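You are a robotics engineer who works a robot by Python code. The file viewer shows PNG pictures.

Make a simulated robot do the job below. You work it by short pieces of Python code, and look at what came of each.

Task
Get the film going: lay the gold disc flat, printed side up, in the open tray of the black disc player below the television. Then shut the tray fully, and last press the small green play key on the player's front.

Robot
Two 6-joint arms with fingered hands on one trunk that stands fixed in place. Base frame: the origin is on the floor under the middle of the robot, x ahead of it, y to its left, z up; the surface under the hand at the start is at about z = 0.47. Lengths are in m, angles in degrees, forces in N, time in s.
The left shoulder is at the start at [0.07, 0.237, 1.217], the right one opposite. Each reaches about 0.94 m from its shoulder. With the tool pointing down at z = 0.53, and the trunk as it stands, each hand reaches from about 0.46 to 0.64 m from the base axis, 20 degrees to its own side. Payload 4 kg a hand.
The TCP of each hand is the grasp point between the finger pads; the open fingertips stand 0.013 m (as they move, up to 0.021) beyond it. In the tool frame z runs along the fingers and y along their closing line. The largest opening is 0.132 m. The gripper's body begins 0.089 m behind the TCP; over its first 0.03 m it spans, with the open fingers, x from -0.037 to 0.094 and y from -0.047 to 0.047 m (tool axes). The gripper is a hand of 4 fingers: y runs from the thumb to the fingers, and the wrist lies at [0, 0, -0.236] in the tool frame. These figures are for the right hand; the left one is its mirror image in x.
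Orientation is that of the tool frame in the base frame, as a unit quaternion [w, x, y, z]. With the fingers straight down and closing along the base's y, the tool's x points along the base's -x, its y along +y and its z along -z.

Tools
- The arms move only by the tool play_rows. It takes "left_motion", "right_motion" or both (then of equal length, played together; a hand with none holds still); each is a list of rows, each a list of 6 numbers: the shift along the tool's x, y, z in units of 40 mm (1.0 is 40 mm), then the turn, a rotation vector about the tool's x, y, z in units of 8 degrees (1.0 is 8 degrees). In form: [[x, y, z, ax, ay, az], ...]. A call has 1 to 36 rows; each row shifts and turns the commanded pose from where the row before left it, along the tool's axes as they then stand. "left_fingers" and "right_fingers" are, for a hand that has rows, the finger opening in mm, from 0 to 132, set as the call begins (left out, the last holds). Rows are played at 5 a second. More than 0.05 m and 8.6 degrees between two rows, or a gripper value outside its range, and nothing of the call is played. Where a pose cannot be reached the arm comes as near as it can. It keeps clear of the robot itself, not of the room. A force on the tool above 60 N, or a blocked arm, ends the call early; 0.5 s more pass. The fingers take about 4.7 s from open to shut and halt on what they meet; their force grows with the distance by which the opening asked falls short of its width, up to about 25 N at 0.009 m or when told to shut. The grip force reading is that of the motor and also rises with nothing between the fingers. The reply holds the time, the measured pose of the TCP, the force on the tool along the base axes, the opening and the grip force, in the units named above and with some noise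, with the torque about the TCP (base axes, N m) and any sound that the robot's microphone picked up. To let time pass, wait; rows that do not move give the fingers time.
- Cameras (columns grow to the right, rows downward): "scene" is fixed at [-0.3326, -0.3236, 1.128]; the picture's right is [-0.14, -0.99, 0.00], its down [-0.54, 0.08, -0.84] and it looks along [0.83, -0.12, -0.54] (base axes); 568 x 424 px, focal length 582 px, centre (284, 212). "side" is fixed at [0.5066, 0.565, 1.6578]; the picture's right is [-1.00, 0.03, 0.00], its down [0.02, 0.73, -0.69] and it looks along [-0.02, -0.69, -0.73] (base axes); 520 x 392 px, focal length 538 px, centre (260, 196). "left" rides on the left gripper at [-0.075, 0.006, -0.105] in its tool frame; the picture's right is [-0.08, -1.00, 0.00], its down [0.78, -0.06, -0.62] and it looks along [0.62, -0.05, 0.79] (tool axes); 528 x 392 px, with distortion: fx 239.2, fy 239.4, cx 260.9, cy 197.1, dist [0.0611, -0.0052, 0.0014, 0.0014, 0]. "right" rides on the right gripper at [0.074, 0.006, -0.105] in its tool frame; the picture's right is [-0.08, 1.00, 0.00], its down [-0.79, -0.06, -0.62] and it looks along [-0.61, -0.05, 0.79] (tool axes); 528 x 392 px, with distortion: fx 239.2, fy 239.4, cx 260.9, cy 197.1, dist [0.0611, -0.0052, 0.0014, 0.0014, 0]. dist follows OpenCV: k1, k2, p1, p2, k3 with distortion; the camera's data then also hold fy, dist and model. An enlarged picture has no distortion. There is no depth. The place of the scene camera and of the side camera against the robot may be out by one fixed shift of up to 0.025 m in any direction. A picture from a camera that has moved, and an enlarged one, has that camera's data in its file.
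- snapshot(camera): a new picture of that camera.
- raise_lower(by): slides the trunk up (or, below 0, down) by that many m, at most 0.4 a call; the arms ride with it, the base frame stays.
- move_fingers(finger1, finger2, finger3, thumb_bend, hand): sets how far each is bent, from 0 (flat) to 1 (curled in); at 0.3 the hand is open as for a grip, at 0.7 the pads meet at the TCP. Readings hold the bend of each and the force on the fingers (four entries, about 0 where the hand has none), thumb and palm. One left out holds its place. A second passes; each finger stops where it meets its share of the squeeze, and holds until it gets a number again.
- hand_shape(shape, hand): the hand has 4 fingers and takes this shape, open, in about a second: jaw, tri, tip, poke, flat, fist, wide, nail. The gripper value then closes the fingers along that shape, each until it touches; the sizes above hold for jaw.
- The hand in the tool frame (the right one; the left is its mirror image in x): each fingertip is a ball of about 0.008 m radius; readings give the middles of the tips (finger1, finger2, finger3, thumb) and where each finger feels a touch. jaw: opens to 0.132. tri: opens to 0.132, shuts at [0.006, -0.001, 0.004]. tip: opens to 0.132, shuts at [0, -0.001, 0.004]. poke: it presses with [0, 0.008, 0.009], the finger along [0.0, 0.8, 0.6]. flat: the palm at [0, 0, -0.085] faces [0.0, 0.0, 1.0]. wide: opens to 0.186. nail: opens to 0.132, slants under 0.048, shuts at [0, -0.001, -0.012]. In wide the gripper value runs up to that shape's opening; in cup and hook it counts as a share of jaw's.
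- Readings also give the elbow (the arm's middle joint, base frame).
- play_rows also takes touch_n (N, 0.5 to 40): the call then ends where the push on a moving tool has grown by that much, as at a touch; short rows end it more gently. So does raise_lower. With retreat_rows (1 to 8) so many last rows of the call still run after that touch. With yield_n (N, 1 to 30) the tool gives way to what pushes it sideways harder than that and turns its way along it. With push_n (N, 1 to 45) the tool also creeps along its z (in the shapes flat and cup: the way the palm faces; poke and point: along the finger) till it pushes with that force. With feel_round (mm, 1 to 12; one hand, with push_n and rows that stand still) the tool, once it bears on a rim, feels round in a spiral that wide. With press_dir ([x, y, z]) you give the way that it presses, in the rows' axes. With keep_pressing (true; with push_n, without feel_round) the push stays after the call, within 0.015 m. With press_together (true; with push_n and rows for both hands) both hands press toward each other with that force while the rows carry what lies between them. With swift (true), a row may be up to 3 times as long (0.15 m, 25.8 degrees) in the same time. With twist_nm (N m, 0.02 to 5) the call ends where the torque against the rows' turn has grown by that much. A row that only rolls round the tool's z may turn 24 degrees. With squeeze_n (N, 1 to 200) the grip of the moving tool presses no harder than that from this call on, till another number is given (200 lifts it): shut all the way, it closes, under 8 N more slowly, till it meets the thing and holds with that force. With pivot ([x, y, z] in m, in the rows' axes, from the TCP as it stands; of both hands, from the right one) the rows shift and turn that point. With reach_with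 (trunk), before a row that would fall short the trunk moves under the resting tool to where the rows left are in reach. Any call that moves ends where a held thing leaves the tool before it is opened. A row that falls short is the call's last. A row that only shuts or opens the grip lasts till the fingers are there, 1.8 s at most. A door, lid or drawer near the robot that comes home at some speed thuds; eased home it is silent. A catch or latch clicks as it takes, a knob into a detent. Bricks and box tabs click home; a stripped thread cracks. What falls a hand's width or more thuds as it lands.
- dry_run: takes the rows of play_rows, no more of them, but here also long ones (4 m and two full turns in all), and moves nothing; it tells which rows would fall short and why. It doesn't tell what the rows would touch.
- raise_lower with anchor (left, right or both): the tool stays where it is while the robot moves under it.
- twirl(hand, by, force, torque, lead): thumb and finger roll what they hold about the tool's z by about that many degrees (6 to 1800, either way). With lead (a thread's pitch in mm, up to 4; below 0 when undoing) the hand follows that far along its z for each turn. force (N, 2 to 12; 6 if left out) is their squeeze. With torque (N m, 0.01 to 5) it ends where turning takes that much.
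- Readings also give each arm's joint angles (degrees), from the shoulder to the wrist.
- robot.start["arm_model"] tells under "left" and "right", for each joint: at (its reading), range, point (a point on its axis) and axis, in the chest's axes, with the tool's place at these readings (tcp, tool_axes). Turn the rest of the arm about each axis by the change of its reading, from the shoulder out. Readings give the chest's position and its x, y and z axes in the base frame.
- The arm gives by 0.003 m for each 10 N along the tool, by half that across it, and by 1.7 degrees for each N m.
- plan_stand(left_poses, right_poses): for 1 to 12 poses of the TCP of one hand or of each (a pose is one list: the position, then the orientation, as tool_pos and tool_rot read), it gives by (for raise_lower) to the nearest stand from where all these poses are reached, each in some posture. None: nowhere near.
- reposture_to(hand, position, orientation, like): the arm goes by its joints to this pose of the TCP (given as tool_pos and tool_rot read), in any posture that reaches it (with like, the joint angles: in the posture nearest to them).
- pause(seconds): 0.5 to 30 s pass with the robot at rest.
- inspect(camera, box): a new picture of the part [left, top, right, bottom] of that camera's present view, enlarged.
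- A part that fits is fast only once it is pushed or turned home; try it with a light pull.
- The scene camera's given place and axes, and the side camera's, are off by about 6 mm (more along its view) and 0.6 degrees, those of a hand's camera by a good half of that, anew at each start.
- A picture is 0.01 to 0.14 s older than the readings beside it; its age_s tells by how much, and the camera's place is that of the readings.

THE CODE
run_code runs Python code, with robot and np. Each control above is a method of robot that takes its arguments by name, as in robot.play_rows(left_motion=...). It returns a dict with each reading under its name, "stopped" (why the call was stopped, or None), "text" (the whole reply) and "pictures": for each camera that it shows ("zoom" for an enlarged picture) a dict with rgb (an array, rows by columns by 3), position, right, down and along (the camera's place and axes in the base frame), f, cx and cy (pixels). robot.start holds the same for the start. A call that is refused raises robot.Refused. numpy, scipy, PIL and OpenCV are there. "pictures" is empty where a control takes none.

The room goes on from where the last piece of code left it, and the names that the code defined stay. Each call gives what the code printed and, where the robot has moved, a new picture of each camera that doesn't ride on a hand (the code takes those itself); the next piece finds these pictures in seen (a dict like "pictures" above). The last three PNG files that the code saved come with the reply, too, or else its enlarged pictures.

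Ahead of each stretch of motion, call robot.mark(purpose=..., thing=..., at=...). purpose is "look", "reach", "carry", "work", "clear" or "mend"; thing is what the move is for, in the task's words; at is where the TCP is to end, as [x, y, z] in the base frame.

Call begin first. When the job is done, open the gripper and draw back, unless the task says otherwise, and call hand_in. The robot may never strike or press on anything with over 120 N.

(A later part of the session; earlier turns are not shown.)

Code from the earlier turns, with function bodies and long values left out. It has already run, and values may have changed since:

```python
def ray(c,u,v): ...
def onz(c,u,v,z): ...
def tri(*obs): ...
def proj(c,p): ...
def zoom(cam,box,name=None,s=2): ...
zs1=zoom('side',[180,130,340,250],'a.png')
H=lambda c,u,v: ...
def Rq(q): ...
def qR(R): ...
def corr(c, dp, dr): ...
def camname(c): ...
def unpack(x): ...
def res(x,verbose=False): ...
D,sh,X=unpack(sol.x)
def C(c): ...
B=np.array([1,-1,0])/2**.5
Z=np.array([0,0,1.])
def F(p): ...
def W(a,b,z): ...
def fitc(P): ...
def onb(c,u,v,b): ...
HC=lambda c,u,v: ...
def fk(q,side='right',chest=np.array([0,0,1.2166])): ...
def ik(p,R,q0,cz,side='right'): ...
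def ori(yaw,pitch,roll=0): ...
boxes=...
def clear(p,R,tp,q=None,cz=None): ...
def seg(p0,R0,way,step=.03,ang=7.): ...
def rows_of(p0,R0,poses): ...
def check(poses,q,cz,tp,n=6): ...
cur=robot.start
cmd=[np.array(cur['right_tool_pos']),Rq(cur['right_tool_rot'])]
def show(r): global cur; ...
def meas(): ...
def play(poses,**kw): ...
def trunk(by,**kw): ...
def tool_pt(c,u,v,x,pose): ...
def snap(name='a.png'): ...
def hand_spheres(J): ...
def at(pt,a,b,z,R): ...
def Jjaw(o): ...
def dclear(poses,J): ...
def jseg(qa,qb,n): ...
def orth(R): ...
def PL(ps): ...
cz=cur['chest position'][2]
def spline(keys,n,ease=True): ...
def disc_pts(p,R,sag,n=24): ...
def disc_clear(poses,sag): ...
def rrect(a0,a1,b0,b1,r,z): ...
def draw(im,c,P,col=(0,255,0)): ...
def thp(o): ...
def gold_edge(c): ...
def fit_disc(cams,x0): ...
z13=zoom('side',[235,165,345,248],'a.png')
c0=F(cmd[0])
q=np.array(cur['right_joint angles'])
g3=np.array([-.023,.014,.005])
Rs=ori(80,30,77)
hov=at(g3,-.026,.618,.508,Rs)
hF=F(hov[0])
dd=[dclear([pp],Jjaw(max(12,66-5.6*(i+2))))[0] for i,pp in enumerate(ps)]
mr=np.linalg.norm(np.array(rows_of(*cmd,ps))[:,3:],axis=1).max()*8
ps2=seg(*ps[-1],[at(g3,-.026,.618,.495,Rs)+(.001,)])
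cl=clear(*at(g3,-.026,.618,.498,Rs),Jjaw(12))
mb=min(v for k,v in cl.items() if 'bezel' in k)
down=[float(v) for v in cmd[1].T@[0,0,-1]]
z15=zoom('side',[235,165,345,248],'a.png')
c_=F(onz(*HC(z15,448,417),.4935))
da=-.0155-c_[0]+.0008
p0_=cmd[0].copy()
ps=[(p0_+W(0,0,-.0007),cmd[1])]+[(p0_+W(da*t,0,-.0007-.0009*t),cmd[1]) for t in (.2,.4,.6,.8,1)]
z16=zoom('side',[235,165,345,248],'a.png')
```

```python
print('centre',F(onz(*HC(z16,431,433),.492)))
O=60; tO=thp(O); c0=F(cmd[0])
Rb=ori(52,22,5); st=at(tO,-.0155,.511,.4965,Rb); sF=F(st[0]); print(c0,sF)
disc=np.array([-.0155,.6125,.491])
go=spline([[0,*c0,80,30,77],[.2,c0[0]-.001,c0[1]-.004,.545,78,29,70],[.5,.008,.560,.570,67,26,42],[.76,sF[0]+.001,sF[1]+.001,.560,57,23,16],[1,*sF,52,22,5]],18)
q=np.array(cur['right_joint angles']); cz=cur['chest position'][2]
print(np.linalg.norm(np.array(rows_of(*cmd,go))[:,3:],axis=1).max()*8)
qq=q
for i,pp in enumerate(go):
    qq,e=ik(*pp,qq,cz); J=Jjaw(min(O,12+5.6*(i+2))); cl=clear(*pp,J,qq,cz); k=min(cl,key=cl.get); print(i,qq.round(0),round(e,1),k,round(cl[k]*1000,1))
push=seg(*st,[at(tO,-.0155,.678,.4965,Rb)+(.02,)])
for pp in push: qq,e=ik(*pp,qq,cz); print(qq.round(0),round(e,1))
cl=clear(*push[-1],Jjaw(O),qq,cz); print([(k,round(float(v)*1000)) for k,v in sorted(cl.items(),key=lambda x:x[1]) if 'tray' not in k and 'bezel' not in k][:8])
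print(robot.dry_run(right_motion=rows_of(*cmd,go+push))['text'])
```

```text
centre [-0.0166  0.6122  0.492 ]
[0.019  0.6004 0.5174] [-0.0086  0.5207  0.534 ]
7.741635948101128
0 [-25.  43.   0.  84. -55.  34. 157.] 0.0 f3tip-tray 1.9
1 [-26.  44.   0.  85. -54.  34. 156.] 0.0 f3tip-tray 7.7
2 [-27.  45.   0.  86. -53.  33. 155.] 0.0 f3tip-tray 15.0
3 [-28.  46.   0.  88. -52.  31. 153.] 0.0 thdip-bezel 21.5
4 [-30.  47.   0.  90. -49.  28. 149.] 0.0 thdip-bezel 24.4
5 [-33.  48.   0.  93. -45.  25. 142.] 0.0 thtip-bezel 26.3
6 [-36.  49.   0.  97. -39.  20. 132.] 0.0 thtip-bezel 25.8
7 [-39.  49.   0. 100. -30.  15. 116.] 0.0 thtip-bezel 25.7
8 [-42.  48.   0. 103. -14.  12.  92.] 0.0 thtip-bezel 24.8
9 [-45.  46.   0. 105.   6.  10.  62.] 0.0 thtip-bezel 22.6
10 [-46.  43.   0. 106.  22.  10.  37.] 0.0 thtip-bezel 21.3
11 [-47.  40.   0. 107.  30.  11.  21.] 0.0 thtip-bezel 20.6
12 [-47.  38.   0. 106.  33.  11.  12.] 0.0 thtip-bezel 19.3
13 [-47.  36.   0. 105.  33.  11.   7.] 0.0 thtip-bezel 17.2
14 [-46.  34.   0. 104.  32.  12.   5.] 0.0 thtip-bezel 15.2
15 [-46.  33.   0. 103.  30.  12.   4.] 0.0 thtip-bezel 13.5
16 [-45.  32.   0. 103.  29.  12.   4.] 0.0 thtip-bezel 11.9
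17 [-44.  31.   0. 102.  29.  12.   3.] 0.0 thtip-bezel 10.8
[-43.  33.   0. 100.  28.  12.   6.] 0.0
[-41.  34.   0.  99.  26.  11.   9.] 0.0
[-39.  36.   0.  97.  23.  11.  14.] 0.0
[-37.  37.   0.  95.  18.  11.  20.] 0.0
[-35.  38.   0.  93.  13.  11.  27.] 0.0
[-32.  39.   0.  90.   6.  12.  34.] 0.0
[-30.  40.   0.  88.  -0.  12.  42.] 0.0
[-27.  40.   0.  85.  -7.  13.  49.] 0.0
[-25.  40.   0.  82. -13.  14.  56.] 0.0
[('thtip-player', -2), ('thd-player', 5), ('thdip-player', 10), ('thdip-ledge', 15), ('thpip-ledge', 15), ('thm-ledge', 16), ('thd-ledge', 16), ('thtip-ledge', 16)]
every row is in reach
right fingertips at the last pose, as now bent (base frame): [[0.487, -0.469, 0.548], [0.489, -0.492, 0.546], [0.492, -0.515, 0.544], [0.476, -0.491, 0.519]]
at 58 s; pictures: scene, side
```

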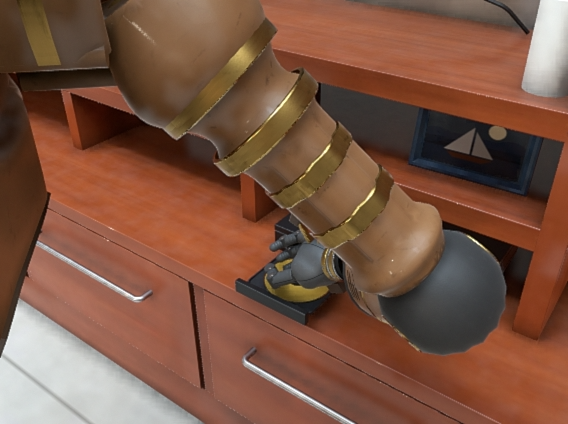

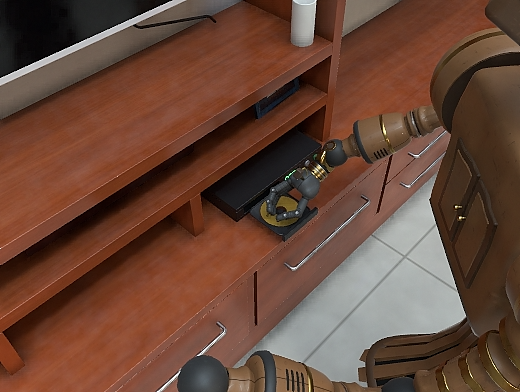

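```python
Rb=ori(50,17,8); st=at(tO,-.0155,.512,.4965,Rb); sF=F(st[0])
go=[(cmd[0]+Z*.008,cmd[1])]+spline([[0,c0[0],c0[1],c0[2]+.008,80,30,77],[.16,c0[0]-.001,c0[1]-.005,.550,78,28.5,70],[.48,.008,.558,.571,66,23,43],[.76,sF[0]+.001,sF[1]+.001,.560,55,18.5,18],[1,*sF,50,17,8]],17)
mr=np.linalg.norm(np.array(rows_of(*cmd,go))[:,3:],axis=1).max()*8
qq=q; worst=[]
for i,pp in enumerate(go):
    qq,e=ik(*pp,qq,cz); cl=clear(*pp,Jjaw(min(O,12+5.6*(i+2))),qq,cz); worst.append(round(min(cl.values())*1000,1))
print(mr,worst,qq.round(0))
t=robot.dry_run(right_motion=rows_of(*cmd,go+seg(*st,[at(tO,-.0155,.68,.4965,Rb)+(.02,)])))['text']; print(t)
if mr<8.6 and min(worst)>4 and t.startswith('every'):
    robot.mark(purpose='reach',thing='tray of the disc player',at=list(st[0]))
    r=play(go,right_fingers=O); print(r['right_fingertips'])
    z17=zoom('side',[235,170,345,253],'a.png'); z17c=zoom('scene',[215,215,375,335],'c.png'); h17=snap('b.png')
```

```text
7.614248295824783 [np.float64(6.2), np.float64(11.5), np.float64(18.7), np.float64(24.9), np.float64(28.4), np.float64(29.9), np.float64(29.2), np.float64(28.3), np.float64(26.6), np.float64(23.8), np.float64(21.8), np.float64(20.3), np.float64(18.6), np.float64(16.1), np.float64(13.9), np.float64(12.3), np.float64(10.8), np.float64(9.7)] [-44.  28.   0.  99.  25.  19.   8.]
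every row is in reach
right fingertips at the last pose, as now bent (base frame): [[0.486, -0.475, 0.551], [0.487, -0.498, 0.548], [0.489, -0.52, 0.544], [0.476, -0.495, 0.52]]
t 61.8 stopped None F(tcp) [-0.0134  0.5219  0.5361] err [-0.0005  0.0006  0.0015] [-0.03  0.04  0.05]
  force [ 0.6  0.2 -0.5] tq [-0.01, -0.01, -0.06] open 0.0592 grip 0.0 ff [0.0, 0.1, 0.2, 0.0, 0.0, 0.0] bend [0.52, 0.52, 0.52, 0.52] q [-44.1, 28.8, 0.0, 99.0, 26.0, 19.1, 7.6] chest [0.0009, -0.0004, 1.0769]
  extra {"right joints allow a turn about the tool's z of": [160.0, -180.0]}
[[0.023, 0.0371, 0.0062], [-0.0001, 0.0368, 0.0054], [-0.0224, 0.0377, 0.0053], [0.0002, -0.0387, 0.0031]]
at 62 s; pictures: scene, side, a.png, c.png, b.png
```

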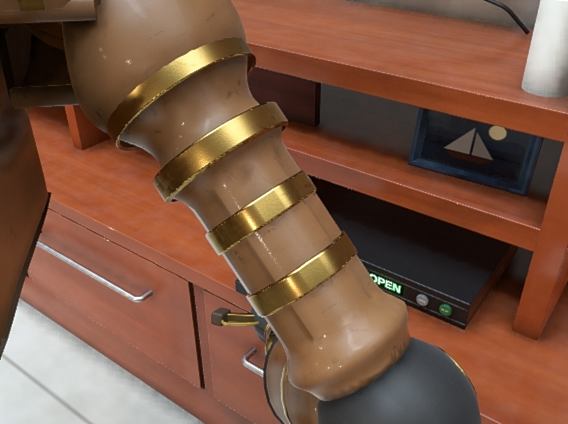

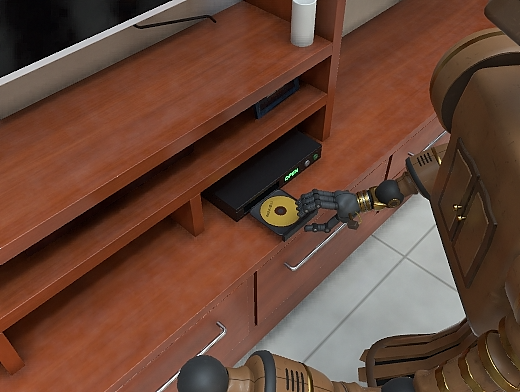

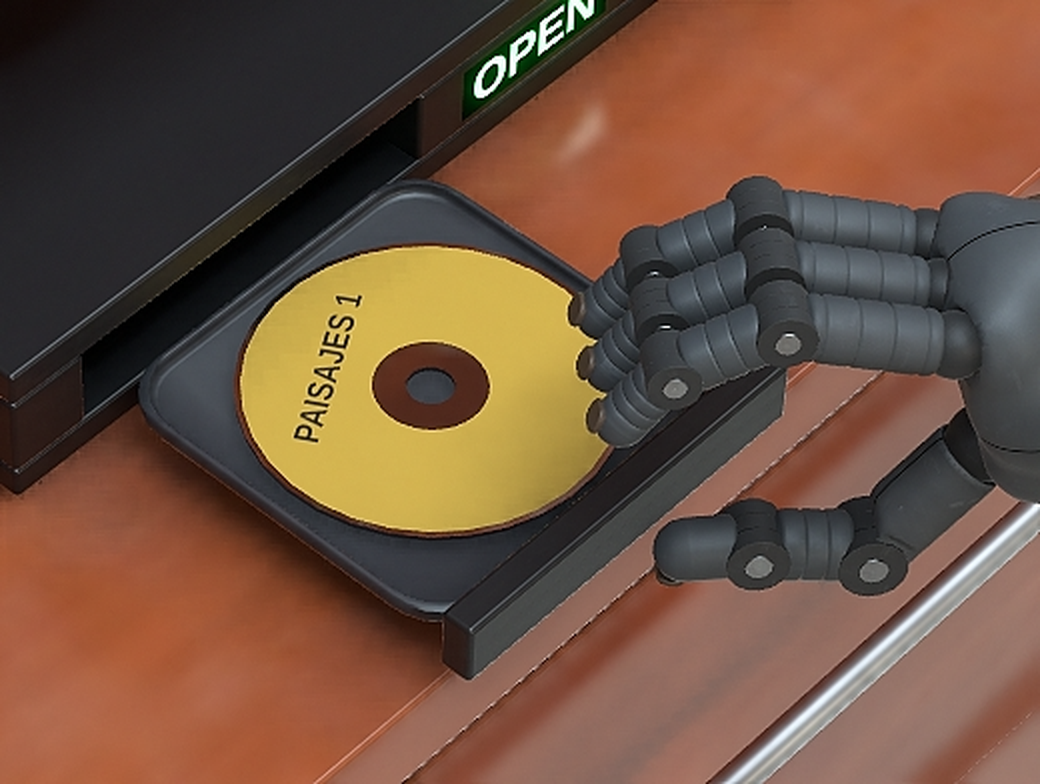

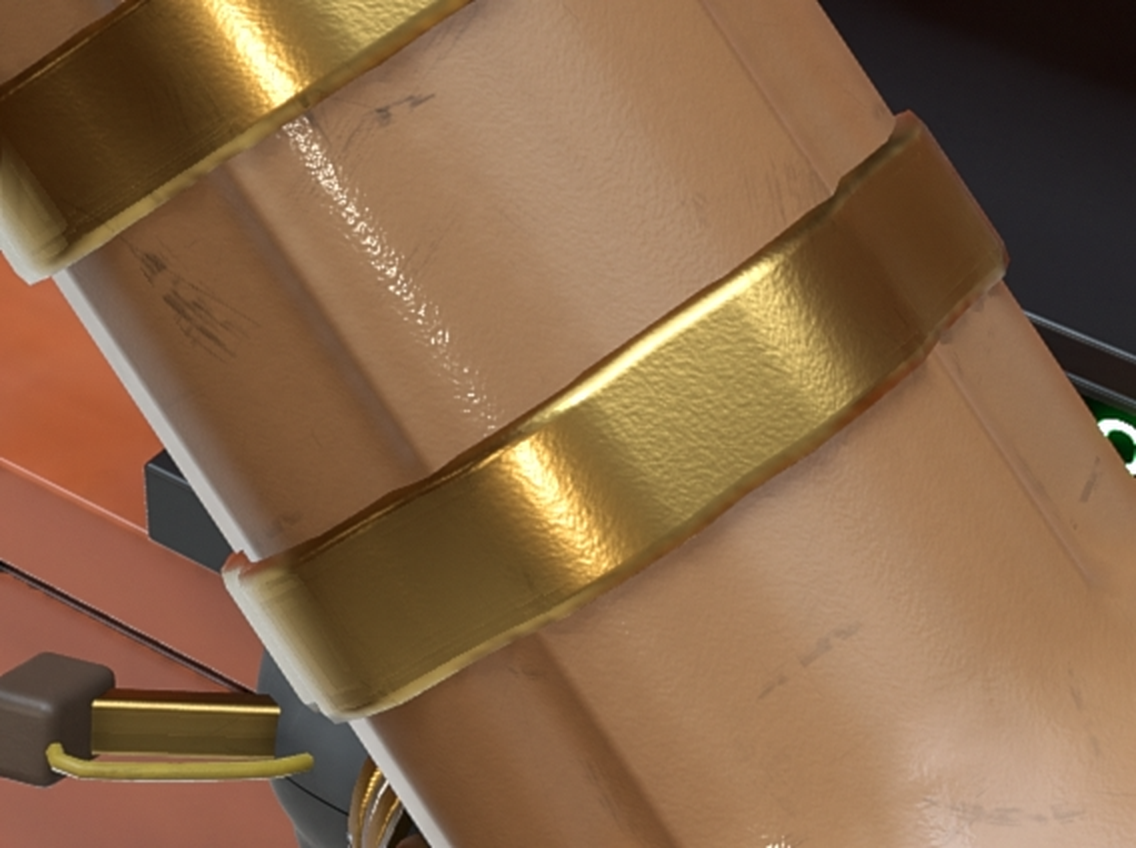

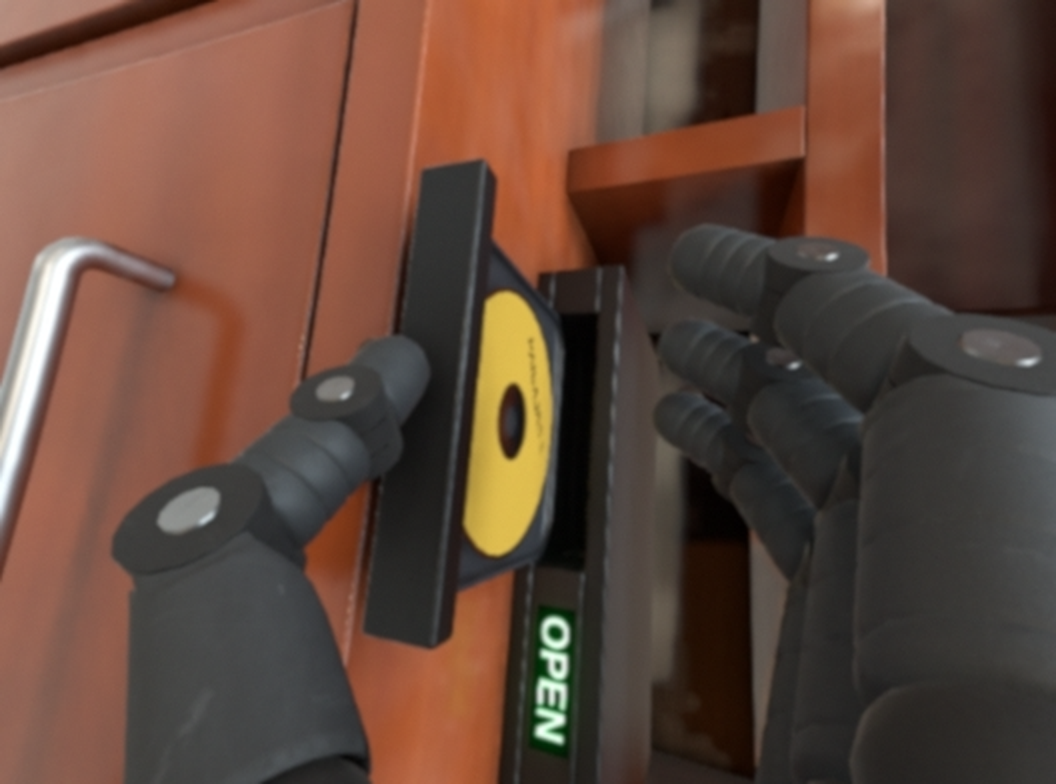

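```python
ps=seg(*cmd,[at(tO,-.0155,.655,.4962,Rb)+(.005,)])
robot.mark(purpose='work',thing='tray of the disc player',at=list(at(tO,-.0155,.676,.4962,Rb)[0]))
r=play(ps,touch_n=7); print(r['right_fingertips'])
p,R=meas(); print('thumb',F(p+R@np.array(cur['right_fingertips'][3])))
z18=zoom('side',[180,130,340,250],'a.png'); h18=snap('b.png')
```

```text
t 68.0 stopped None F(tcp) [-0.0128  0.6622  0.5341] err [ 0.0001 -0.0021 -0.0002] [-0.03  0.04  0.05]
  force [ 0.  -0.4  0.5] tq [-0.01, -0.02, 0.0] open 0.0589 grip 0.0 ff [0.0, 0.0, 0.1, 0.1, 0.5, 0.1] bend [0.52, 0.52, 0.52, 0.53] q [-28.2, 37.6, 0.0, 83.6, 8.9, 18.5, 35.0] chest [0.0009, -0.0004, 1.0768]
  extra {'right_touch': [None, None, None, [-0.0061, -0.0395, 0.011]], "right joints allow a turn about the tool's z of": [140.0, -200.0]}
[[0.023, 0.0371, 0.0062], [-0.0001, 0.0368, 0.0054], [-0.0224, 0.0377, 0.0053], [0.0002, -0.0386, 0.0037]]
thumb [-0.015   0.653   0.4965]
at 68 s; pictures: scene, side, a.png, b.png
```

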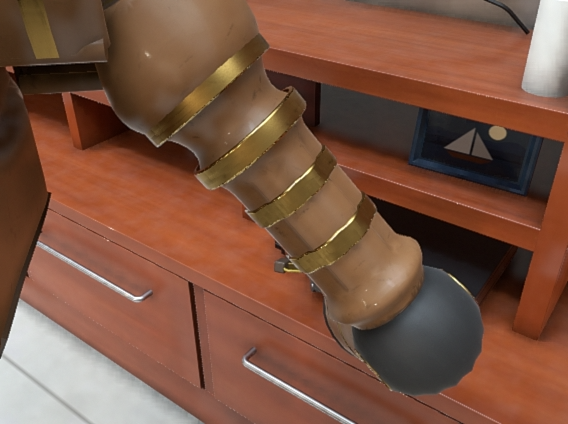

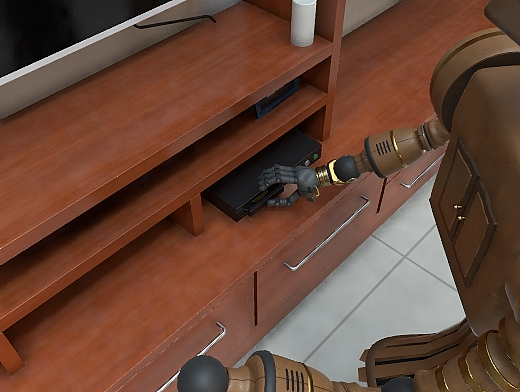

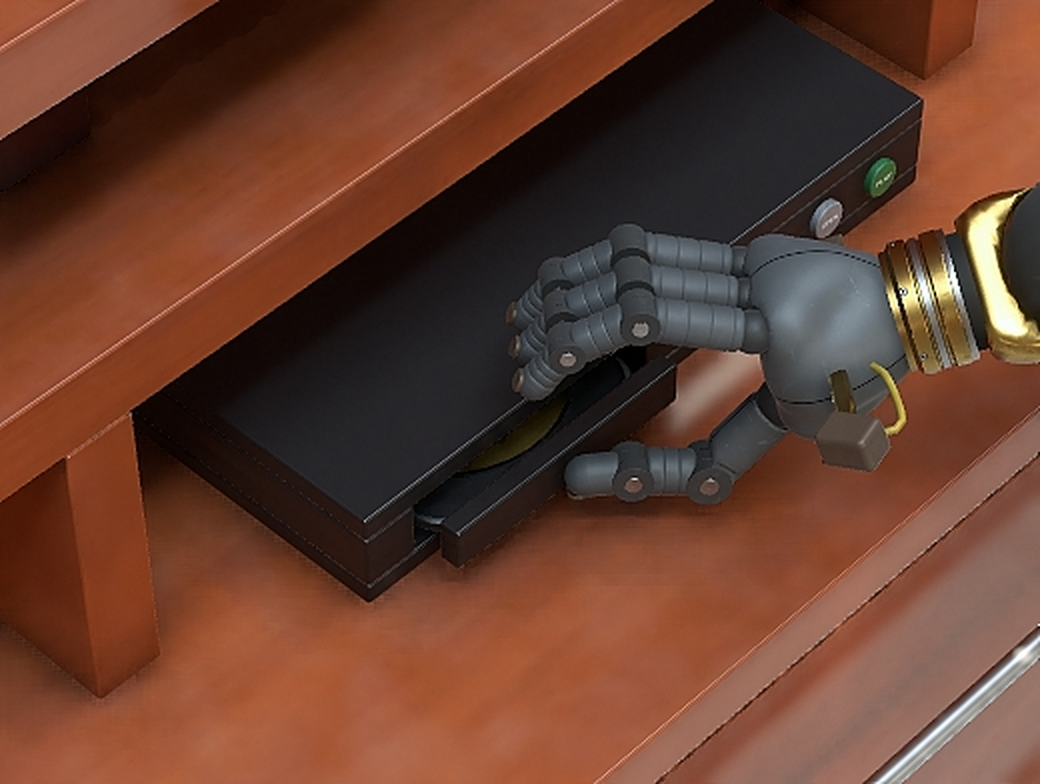

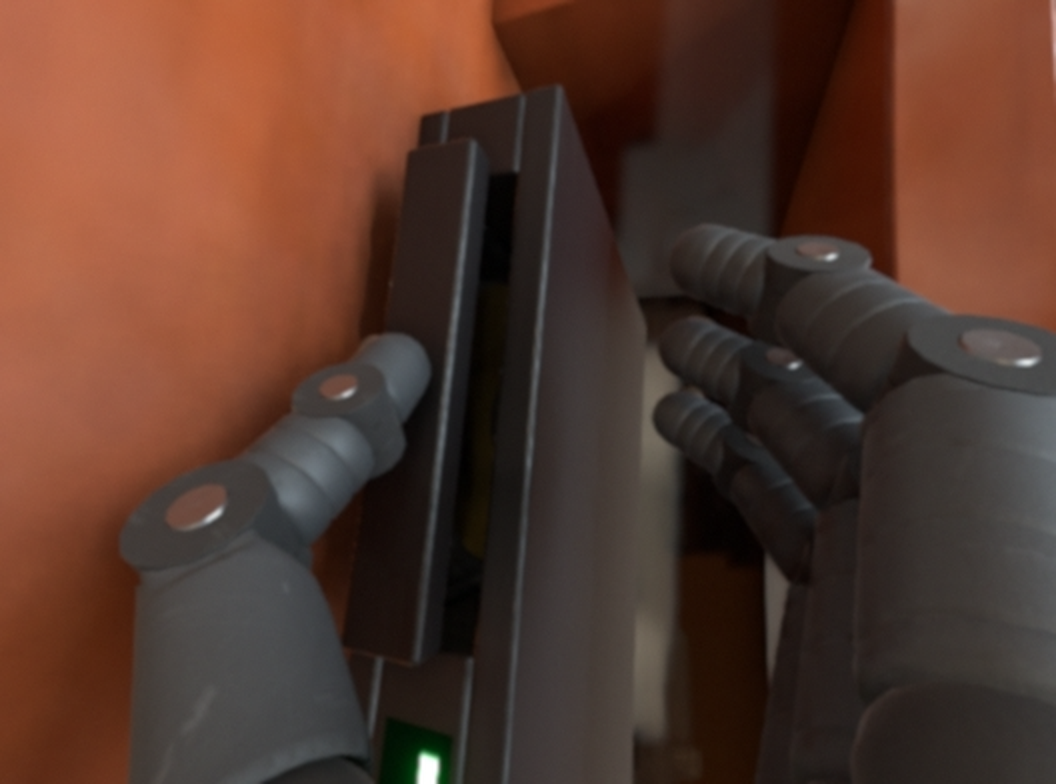

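```python
cl=clear(*at(tO,-.0155,.686,.4962,Rb),Jjaw(O)); print([(k,round(float(v)*1000)) for k,v in sorted(cl.items(),key=lambda x:x[1]) if ('player' in k or 'shelf' in k)][:8])
ps=seg(*cmd,[at(tO,-.0155,.663,.4962,Rb)+(.003,),at(tO,-.0155,.686,.4962,Rb)+(.0015,)])
r=play(ps,touch_n=6); print(r['right_fingertips'])
p,R=meas(); print('thumb',F(p+R@np.array(cur['right_fingertips'][3])))
z19=zoom('side',[180,130,340,250],'a.png'); h19=snap('b.png')
```

```text
[('thtip-player', -9), ('thd-player', -3), ('thdip-player', 3), ('thm-player', 14), ('thpip-player', 23), ('box-player', 28), ('f3pip-shelf1', 31), ('f3m-shelf1', 33)]
t 72.2 stopped None F(tcp) [-0.0137  0.692   0.5348] err [-0.0008 -0.0033  0.0005] [0.14 0.28 0.54]
  force [ 1.9 -4.3 -1.3] tq [0.16, 0.11, -0.02] open 0.0585 grip 0.0 ff [0.0, 0.0, 0.0, 0.1, 4.3, 0.1] bend [0.52, 0.52, 0.52, 0.53] q [-23.9, 38.5, 0.0, 78.7, 0.6, 19.7, 44.6] chest [0.0007, -0.0001, 1.0768]
  extra {'right_touch': [None, None, None, [-0.0062, -0.0435, 0.0133]], "right joints allow a turn about the tool's z of": [130.0, -210.0]}
[[0.023, 0.0371, 0.0062], [-0.0001, 0.0368, 0.0054], [-0.0224, 0.0377, 0.0053], [0.0002, -0.0386, 0.0037]]
thumb [-0.0158  0.6825  0.4973]
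at 72 s; pictures: scene, side, a.png, b.png
```

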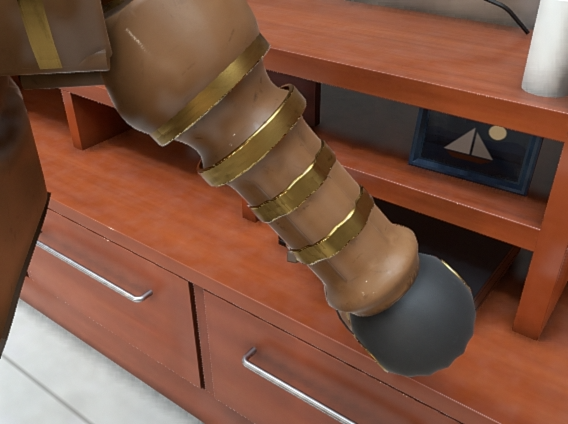

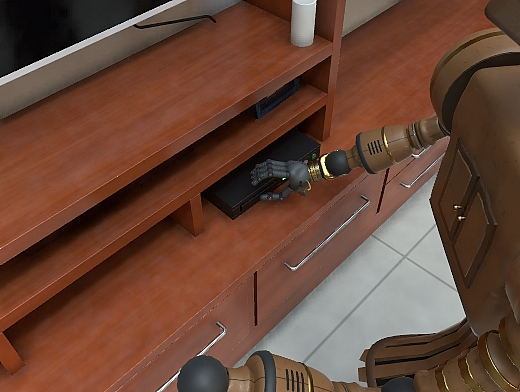

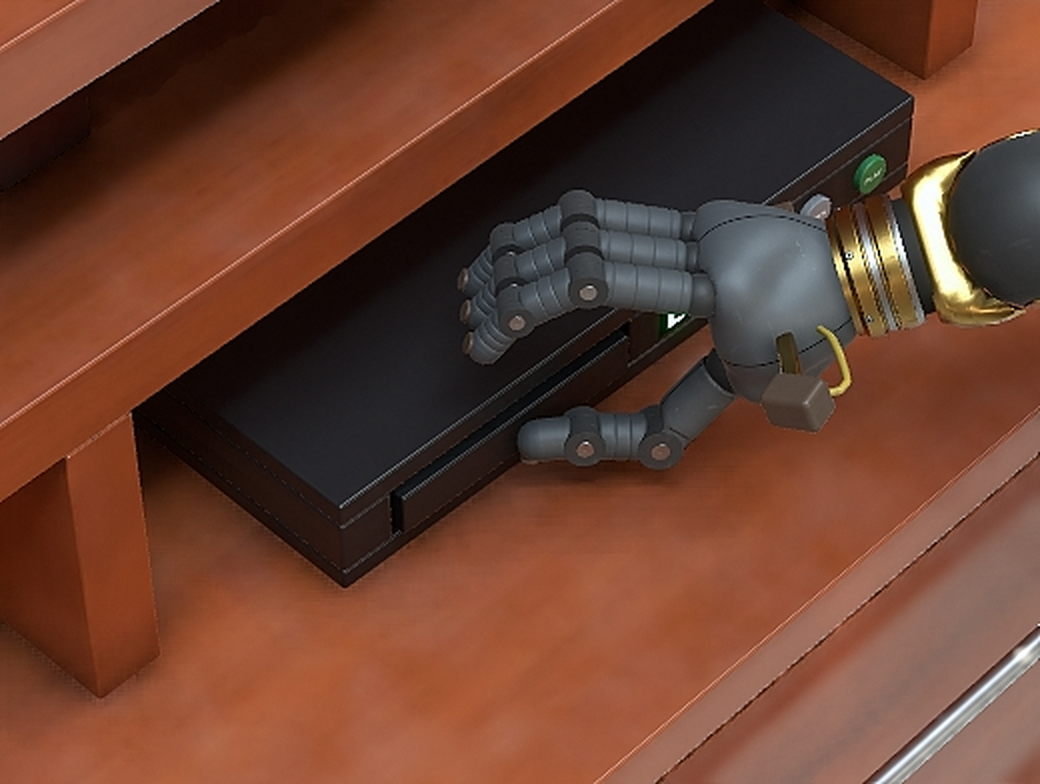

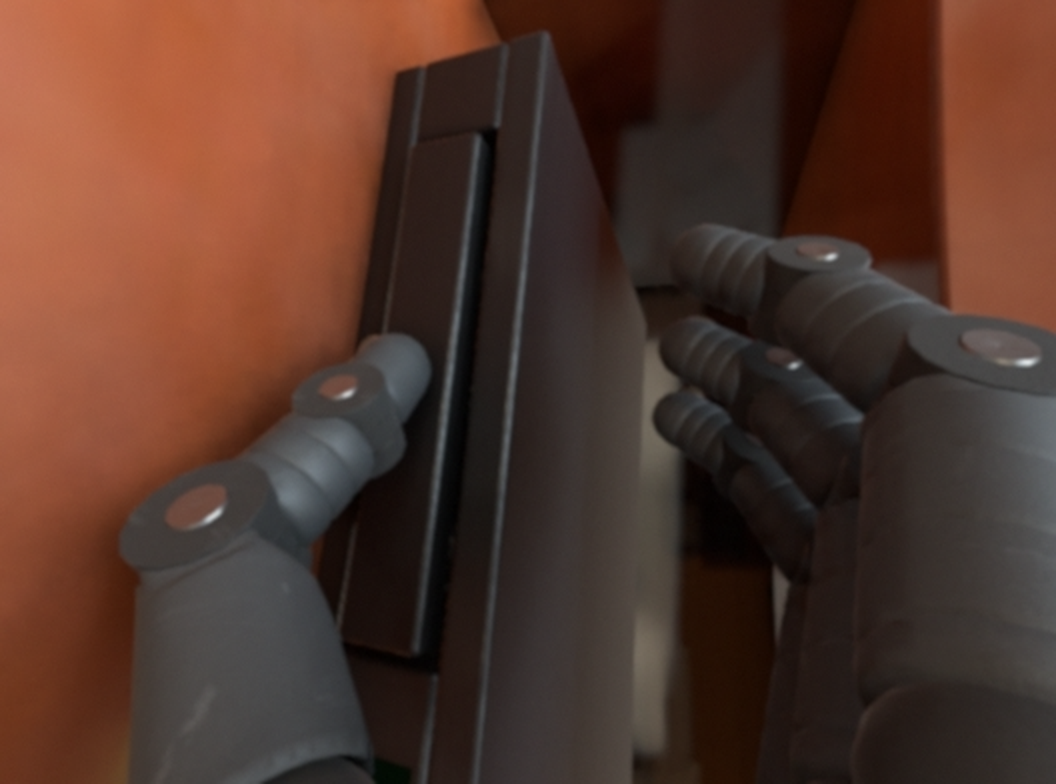

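```python
print(r['text'][-400:])
L=F(onz(*HC(z19,341,509),.5241)); Rr=F(onz(*HC(z19,913,96),.5243)); L0=F(onz(*HC(zs1,366,524),.5241)); R0=F(onz(*HC(zs1,922,98),.5243)); print(L-L0,Rr-R0)
k1=F(onz(*HC(z19,873,176),.4981)); k0=F(onz(*HC(zs1,883,179),.4981)); print(k1,k0)
key=F(X['play'])+(k1-k0); print('key',key)
print('bezel',F(onz(*HC(z19,403,500),.5075)),F(onz(*HC(z19,629,335),.5075)),L,Rr)
boxes.pop('tray',None); boxes.pop('bezel',None); boxes['openkey']=([-.225,.684,.487],[-.202,.69,.509])
Rk=ori(20,20,4); kp=at(tO,key[0],key[1]-.0095-.012,.4972,Rk)
def tspl(keys,n): return [(p-R@tO,R) for p,R in spline(keys,n)]
go=tspl([[0,-.0155,.686,.4962,50,17,8],[.14,-.022,.660,.498,49,17,8],[.45,-.12,.638,.502,38,18,6],[.8,-.228,.644,.499,24,20,4],[1,key[0],key[1]-.0215,.4972,20,20,4]],18)
q=np.array(cur['right_joint angles']); check(go[2:],q,cz,Jjaw(O),8)
print(robot.dry_run(right_motion=rows_of(*cmd,go+[(kp[0]+B*.02,Rk)]))['text'])
```

```text
0.0386, 0.0037]]
right_touch: [-, -, -, [-0.0062, -0.0435, 0.0133]]
right_joint angles: [-23.9, 38.5, 0.0, 78.7, 0.6, 19.7, 44.6]
right_elbow: [-0.0145, -0.4591, 0.8079]
right joints allow a turn about the tool's z of: [130.0, -210.0]
trunk travel left (down, up): [-0.559, 0.381]
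chest position: [0.0007, -0.0001, 1.0768]
chest axes: [[1.0, 0.0001, 0.0], [-0.0001, 1.0, -0.0002], [0.0, 0.0002, 1.0]]
[0.0014 0.014  0.    ] [0.0019 0.0041 0.    ]
[-0.2539  0.6853  0.4981] [-0.2556  0.6804  0.4981]
key [-0.2539  0.6852  0.4981]
bezel [0.0583 0.694  0.5075] [-0.0856  0.6913  0.5075] [0.0907 0.6988 0.5241] [-0.2881  0.6911  0.5243]
n 16 ikerr 0.0 q [-49.  49.   0.  83.  83.  36. -13.] min [-50.  38.   0.  82.   8.  18. -14.] max [-27.  49.   0.  88.  83.  36.  37.]
    [('thtip-player', 10.0), ('thpip-ledge', 12.0), ('thm-ledge', 13.8), ('thdip-ledge', 14.3), ('thd-ledge', 16.3), ('thd-player', 17.0), ('thtip-ledge', 17.1), ('thdip-player', 23.1)]
every row is in reach
right fingertips at the last pose, as now bent (base frame): [[0.335, -0.659, 0.569], [0.325, -0.68, 0.568], [0.314, -0.7, 0.568], [0.302, -0.663, 0.497]]
at 72 s; pictures: scene, side
```

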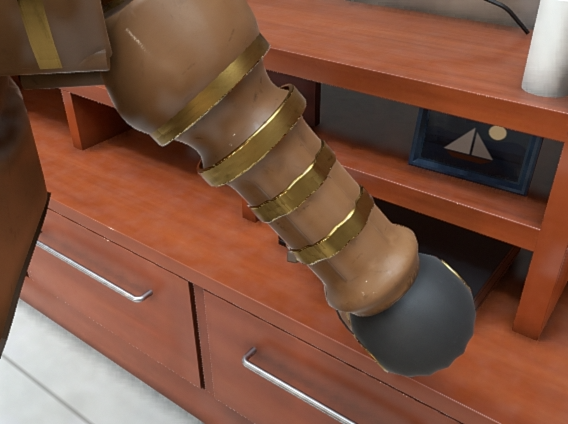

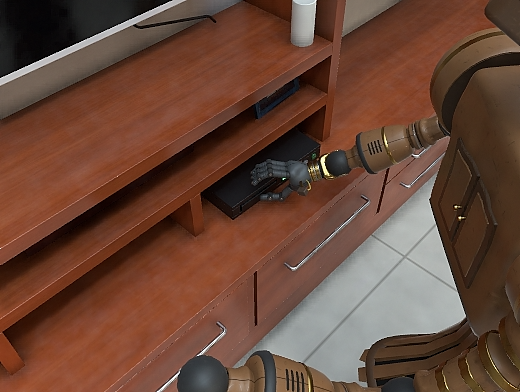

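```python
robot.mark(purpose='reach',thing='green play key',at=list(kp[0]))
r=play(go); print(r['right_fingertips'])
p,R=meas(); print('thumb',F(p+R@np.array(cur['right_fingertips'][3])))
z20=zoom('side',[180,130,340,250],'a.png'); h20=snap('b.png'); z20b=zoom('side',[275,125,361,190],'c.png')
```

```text
t 76.1 stopped None F(tcp) [-0.2543  0.6729  0.534 ] err [-0.0013 -0.0012 -0.0011] [ 0.08 -0.16 -0.12]
  force [ 0.1  0.5 -0.3] tq [0.01, 0.03, 0.01] open 0.0588 grip 0.0 ff [0.0, 0.1, 0.0, 0.1, 0.0, 0.0] bend [0.52, 0.52, 0.52, 0.52] q [-49.7, 49.3, 0.0, 83.4, 83.2, 36.1, -12.9] chest [0.0009, -0.0005, 1.0768]
  extra {"right joints allow a turn about the tool's z of": [180.0, -160.0]}
[[0.023, 0.0371, 0.0062], [-0.0001, 0.0368, 0.0054], [-0.0224, 0.0377, 0.0053], [0.0002, -0.0386, 0.0037]]
thumb [-0.255   0.6628  0.4966]
at 76 s; pictures: scene, side, a.png, b.png, c.png
```

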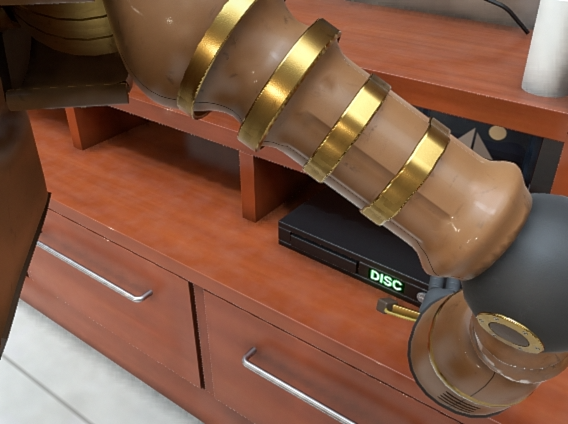

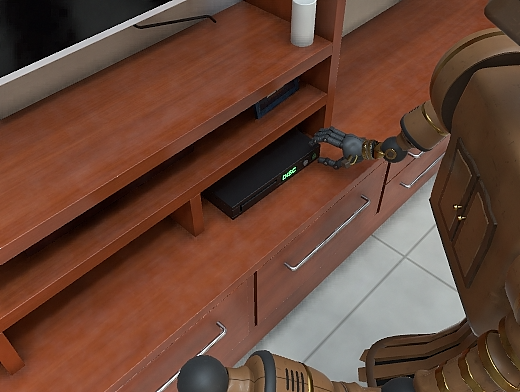

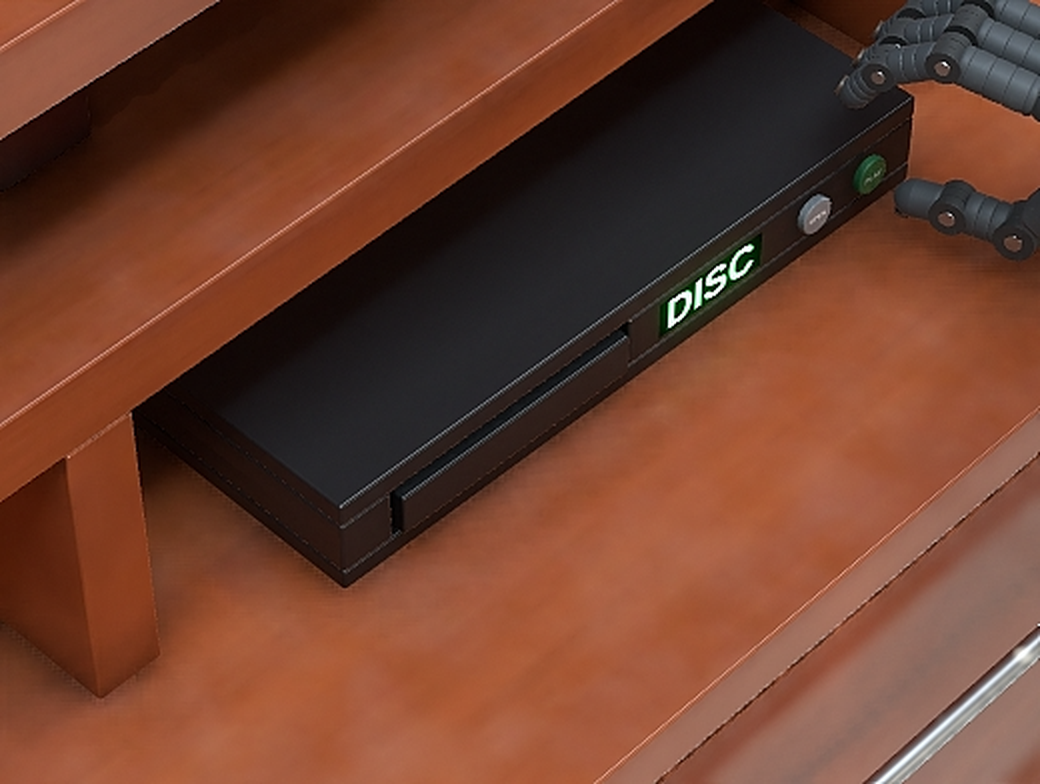

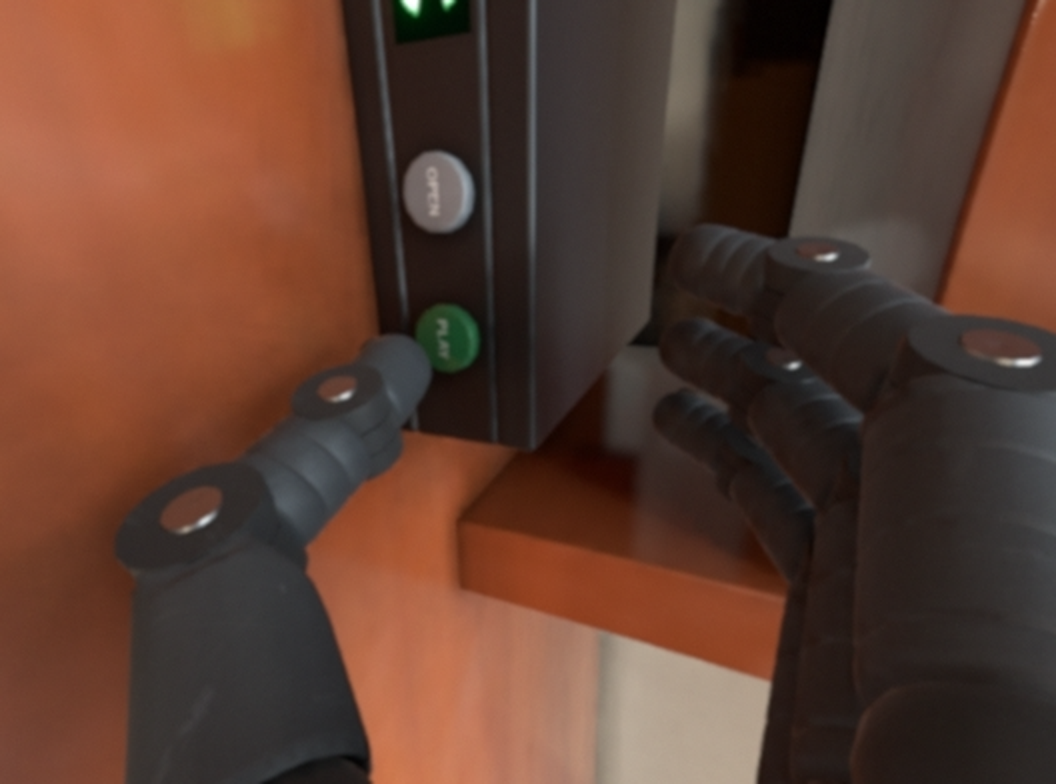

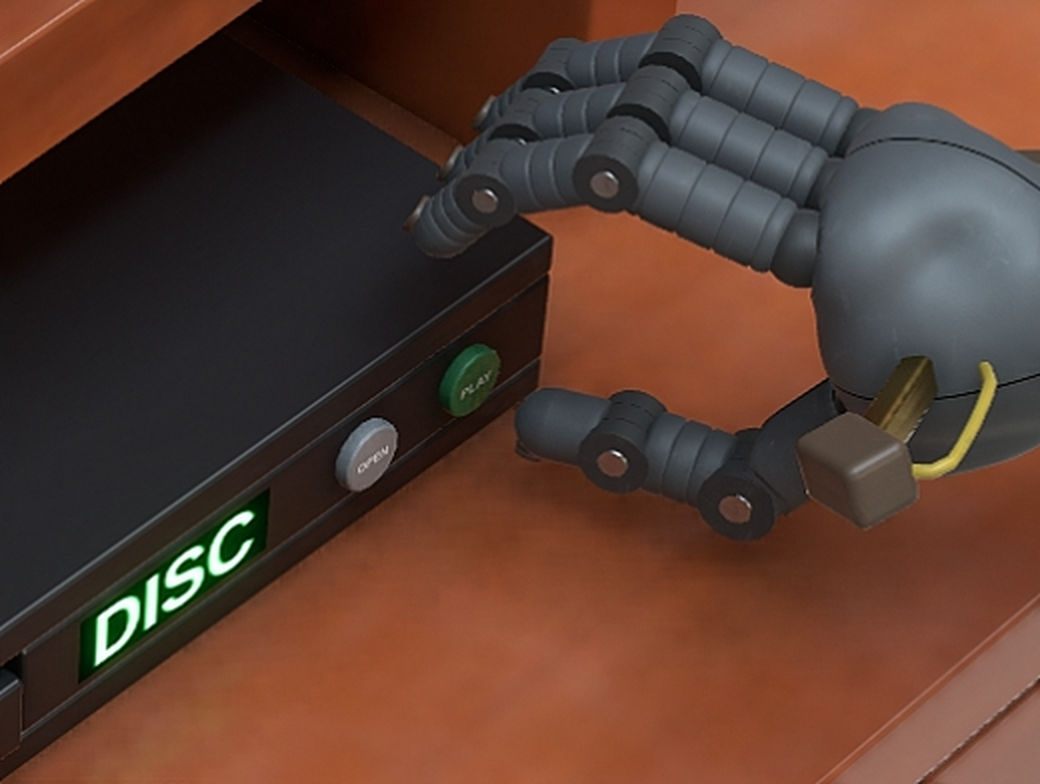

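```python
kk,e=tri(HC(z20b,475,385),HC(h20,443,340)); print('key',F(kk),e)
ps=seg(*cmd,[at(tO,key[0],.674,.4978,Rk)+(.004,),at(tO,key[0],.6828,.4978,Rk)+(.0013,)])
robot.mark(purpose='work',thing='green play key',at=list(ps[-1][0]))
r=play(ps,touch_n=3.5); print(r['text'][-250:])
p,R=meas(); print('thumb',F(p+R@np.array(cur['right_fingertips'][3])))
h21=snap('b.png'); z21b=zoom('side',[275,125,361,190],'c.png')
```

```text
key [-0.2536  0.685   0.4972] [0.0004, 0.0004]
t 78.3 stopped None F(tcp) [-0.2553  0.6902  0.5348] err [-0.0024 -0.003  -0.0009] [ 0.2  -0.06 -0.17]
  force [ 0.6 -1.9  0.1] tq [0.08, 0.06, -0.01] open 0.06 grip 0.0 ff [0.0, 0.1, 0.0, 0.0, 2.4, 0.0] bend [0.52, 0.52, 0.52, 0.52] q [-47.8, 50.2, 0.0, 81.6, 83.0, 34.4, -11.7] chest [0.0008, -0.0003, 1.0768]
  extra {'right_touch': [None, None, None, [-0.0033, -0.0376, 0.0113]], "right joints allow a turn about the tool's z of": [180.0, -160.0], 'heard': 'click'}
.8979]
right joints allow a turn about the tool's z of: [180.0, -160.0]
trunk travel left (down, up): [-0.559, 0.381]
chest position: [0.0008, -0.0003, 1.0768]
chest axes: [[1.0, 0.0001, -0.0002], [-0.0001, 1.0, 0.0], [0.0002, 0.0, 1.0]]
heard: click
thumb [-0.2566  0.6799  0.4966]
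at 78 s; pictures: scene, side, b.png, c.png
```

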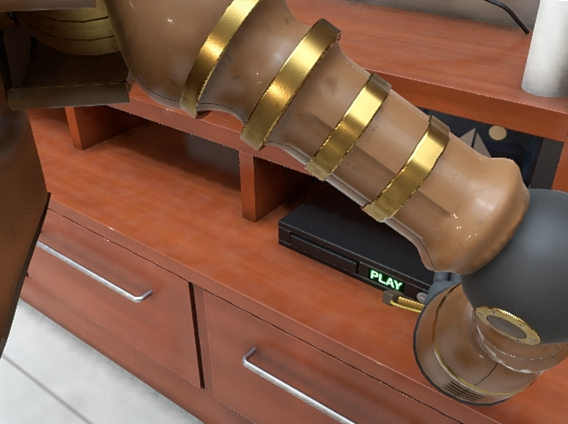

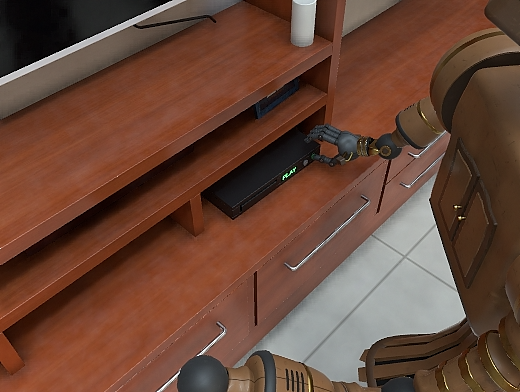

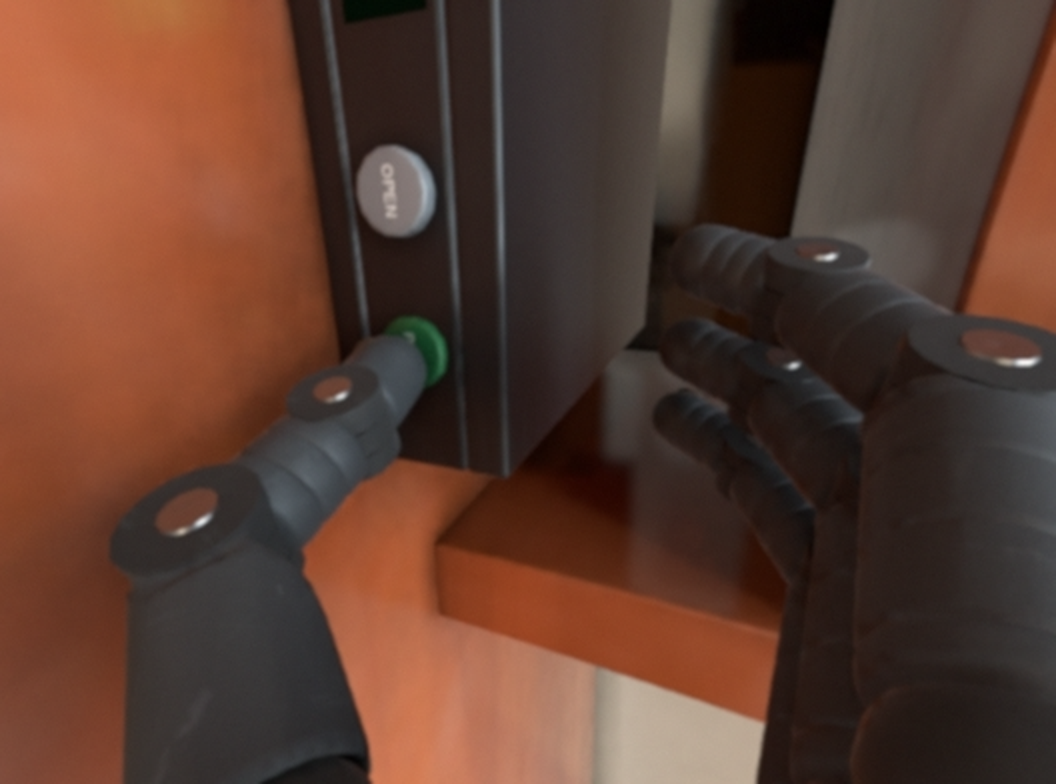

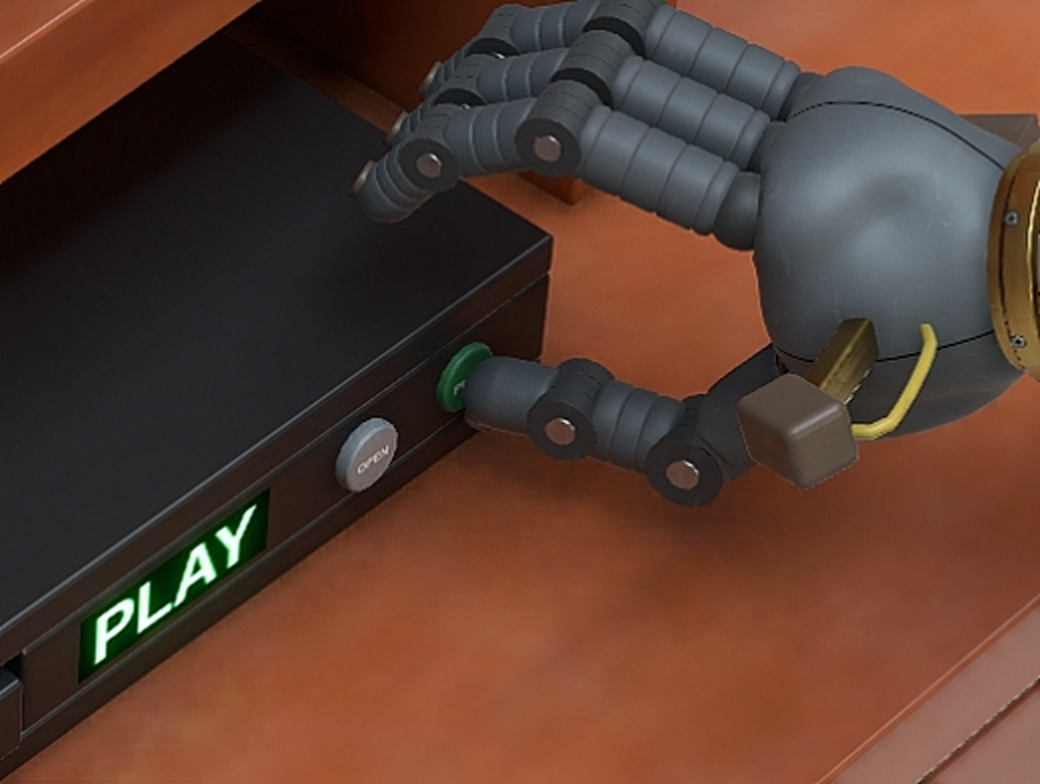

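```python
c0=F(cmd[0])
go=spline([[0,*c0,20,20,4],[.3,c0[0]+.003,c0[1]-.045,c0[2]+.012,21,20,4],[1,-.215,.565,.585,28,20,4]],12)
q=np.array(cur['right_joint angles']); qq=q; worst=[]; em=0
for i,pp in enumerate(go):
    qq,e=ik(*pp,qq,cz); em=max(em,e); cl=clear(*pp,Jjaw(min(132,60+5.6*(i+2))),qq,cz); worst.append(round(float(min(cl.values()))*1000,1))
print(worst,qq.round(0),em)
t=robot.dry_run(right_motion=rows_of(*cmd,go))['text']; print(t)
if t.startswith('every') and min(worst[2:])>5:
    robot.mark(purpose='clear',thing='green play key',at=list(go[-1][0]))
    r=play(go,right_fingers=132)
    z22=zoom('side',[180,130,340,250],'a.png'); h22=snap('b.png')
```

```text
[1.5, 11.9, 14.3, 15.6, 17.9, 20.8, 24.1, 27.4, 30.2, 32.2, 33.1, 33.2] [-66.  51.   0. 102.  83.  47. -21.] 7.341080772613463
right hand would fall short: row 10, 11 (row 10: joint 1 at its end (1 is at the shoulder); short by 0.005 m and 0.0 degrees; the last pose is in reach with the trunk moved by 0.05 m; with reach_with the robot looks for a place from which the rows are in reach)
right fingertips at the last pose, as now bent (base frame): [[0.269, -0.538, 0.619], [0.262, -0.559, 0.617], [0.254, -0.581, 0.617], [0.236, -0.546, 0.546]]
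at 78 s; pictures: scene, side
```

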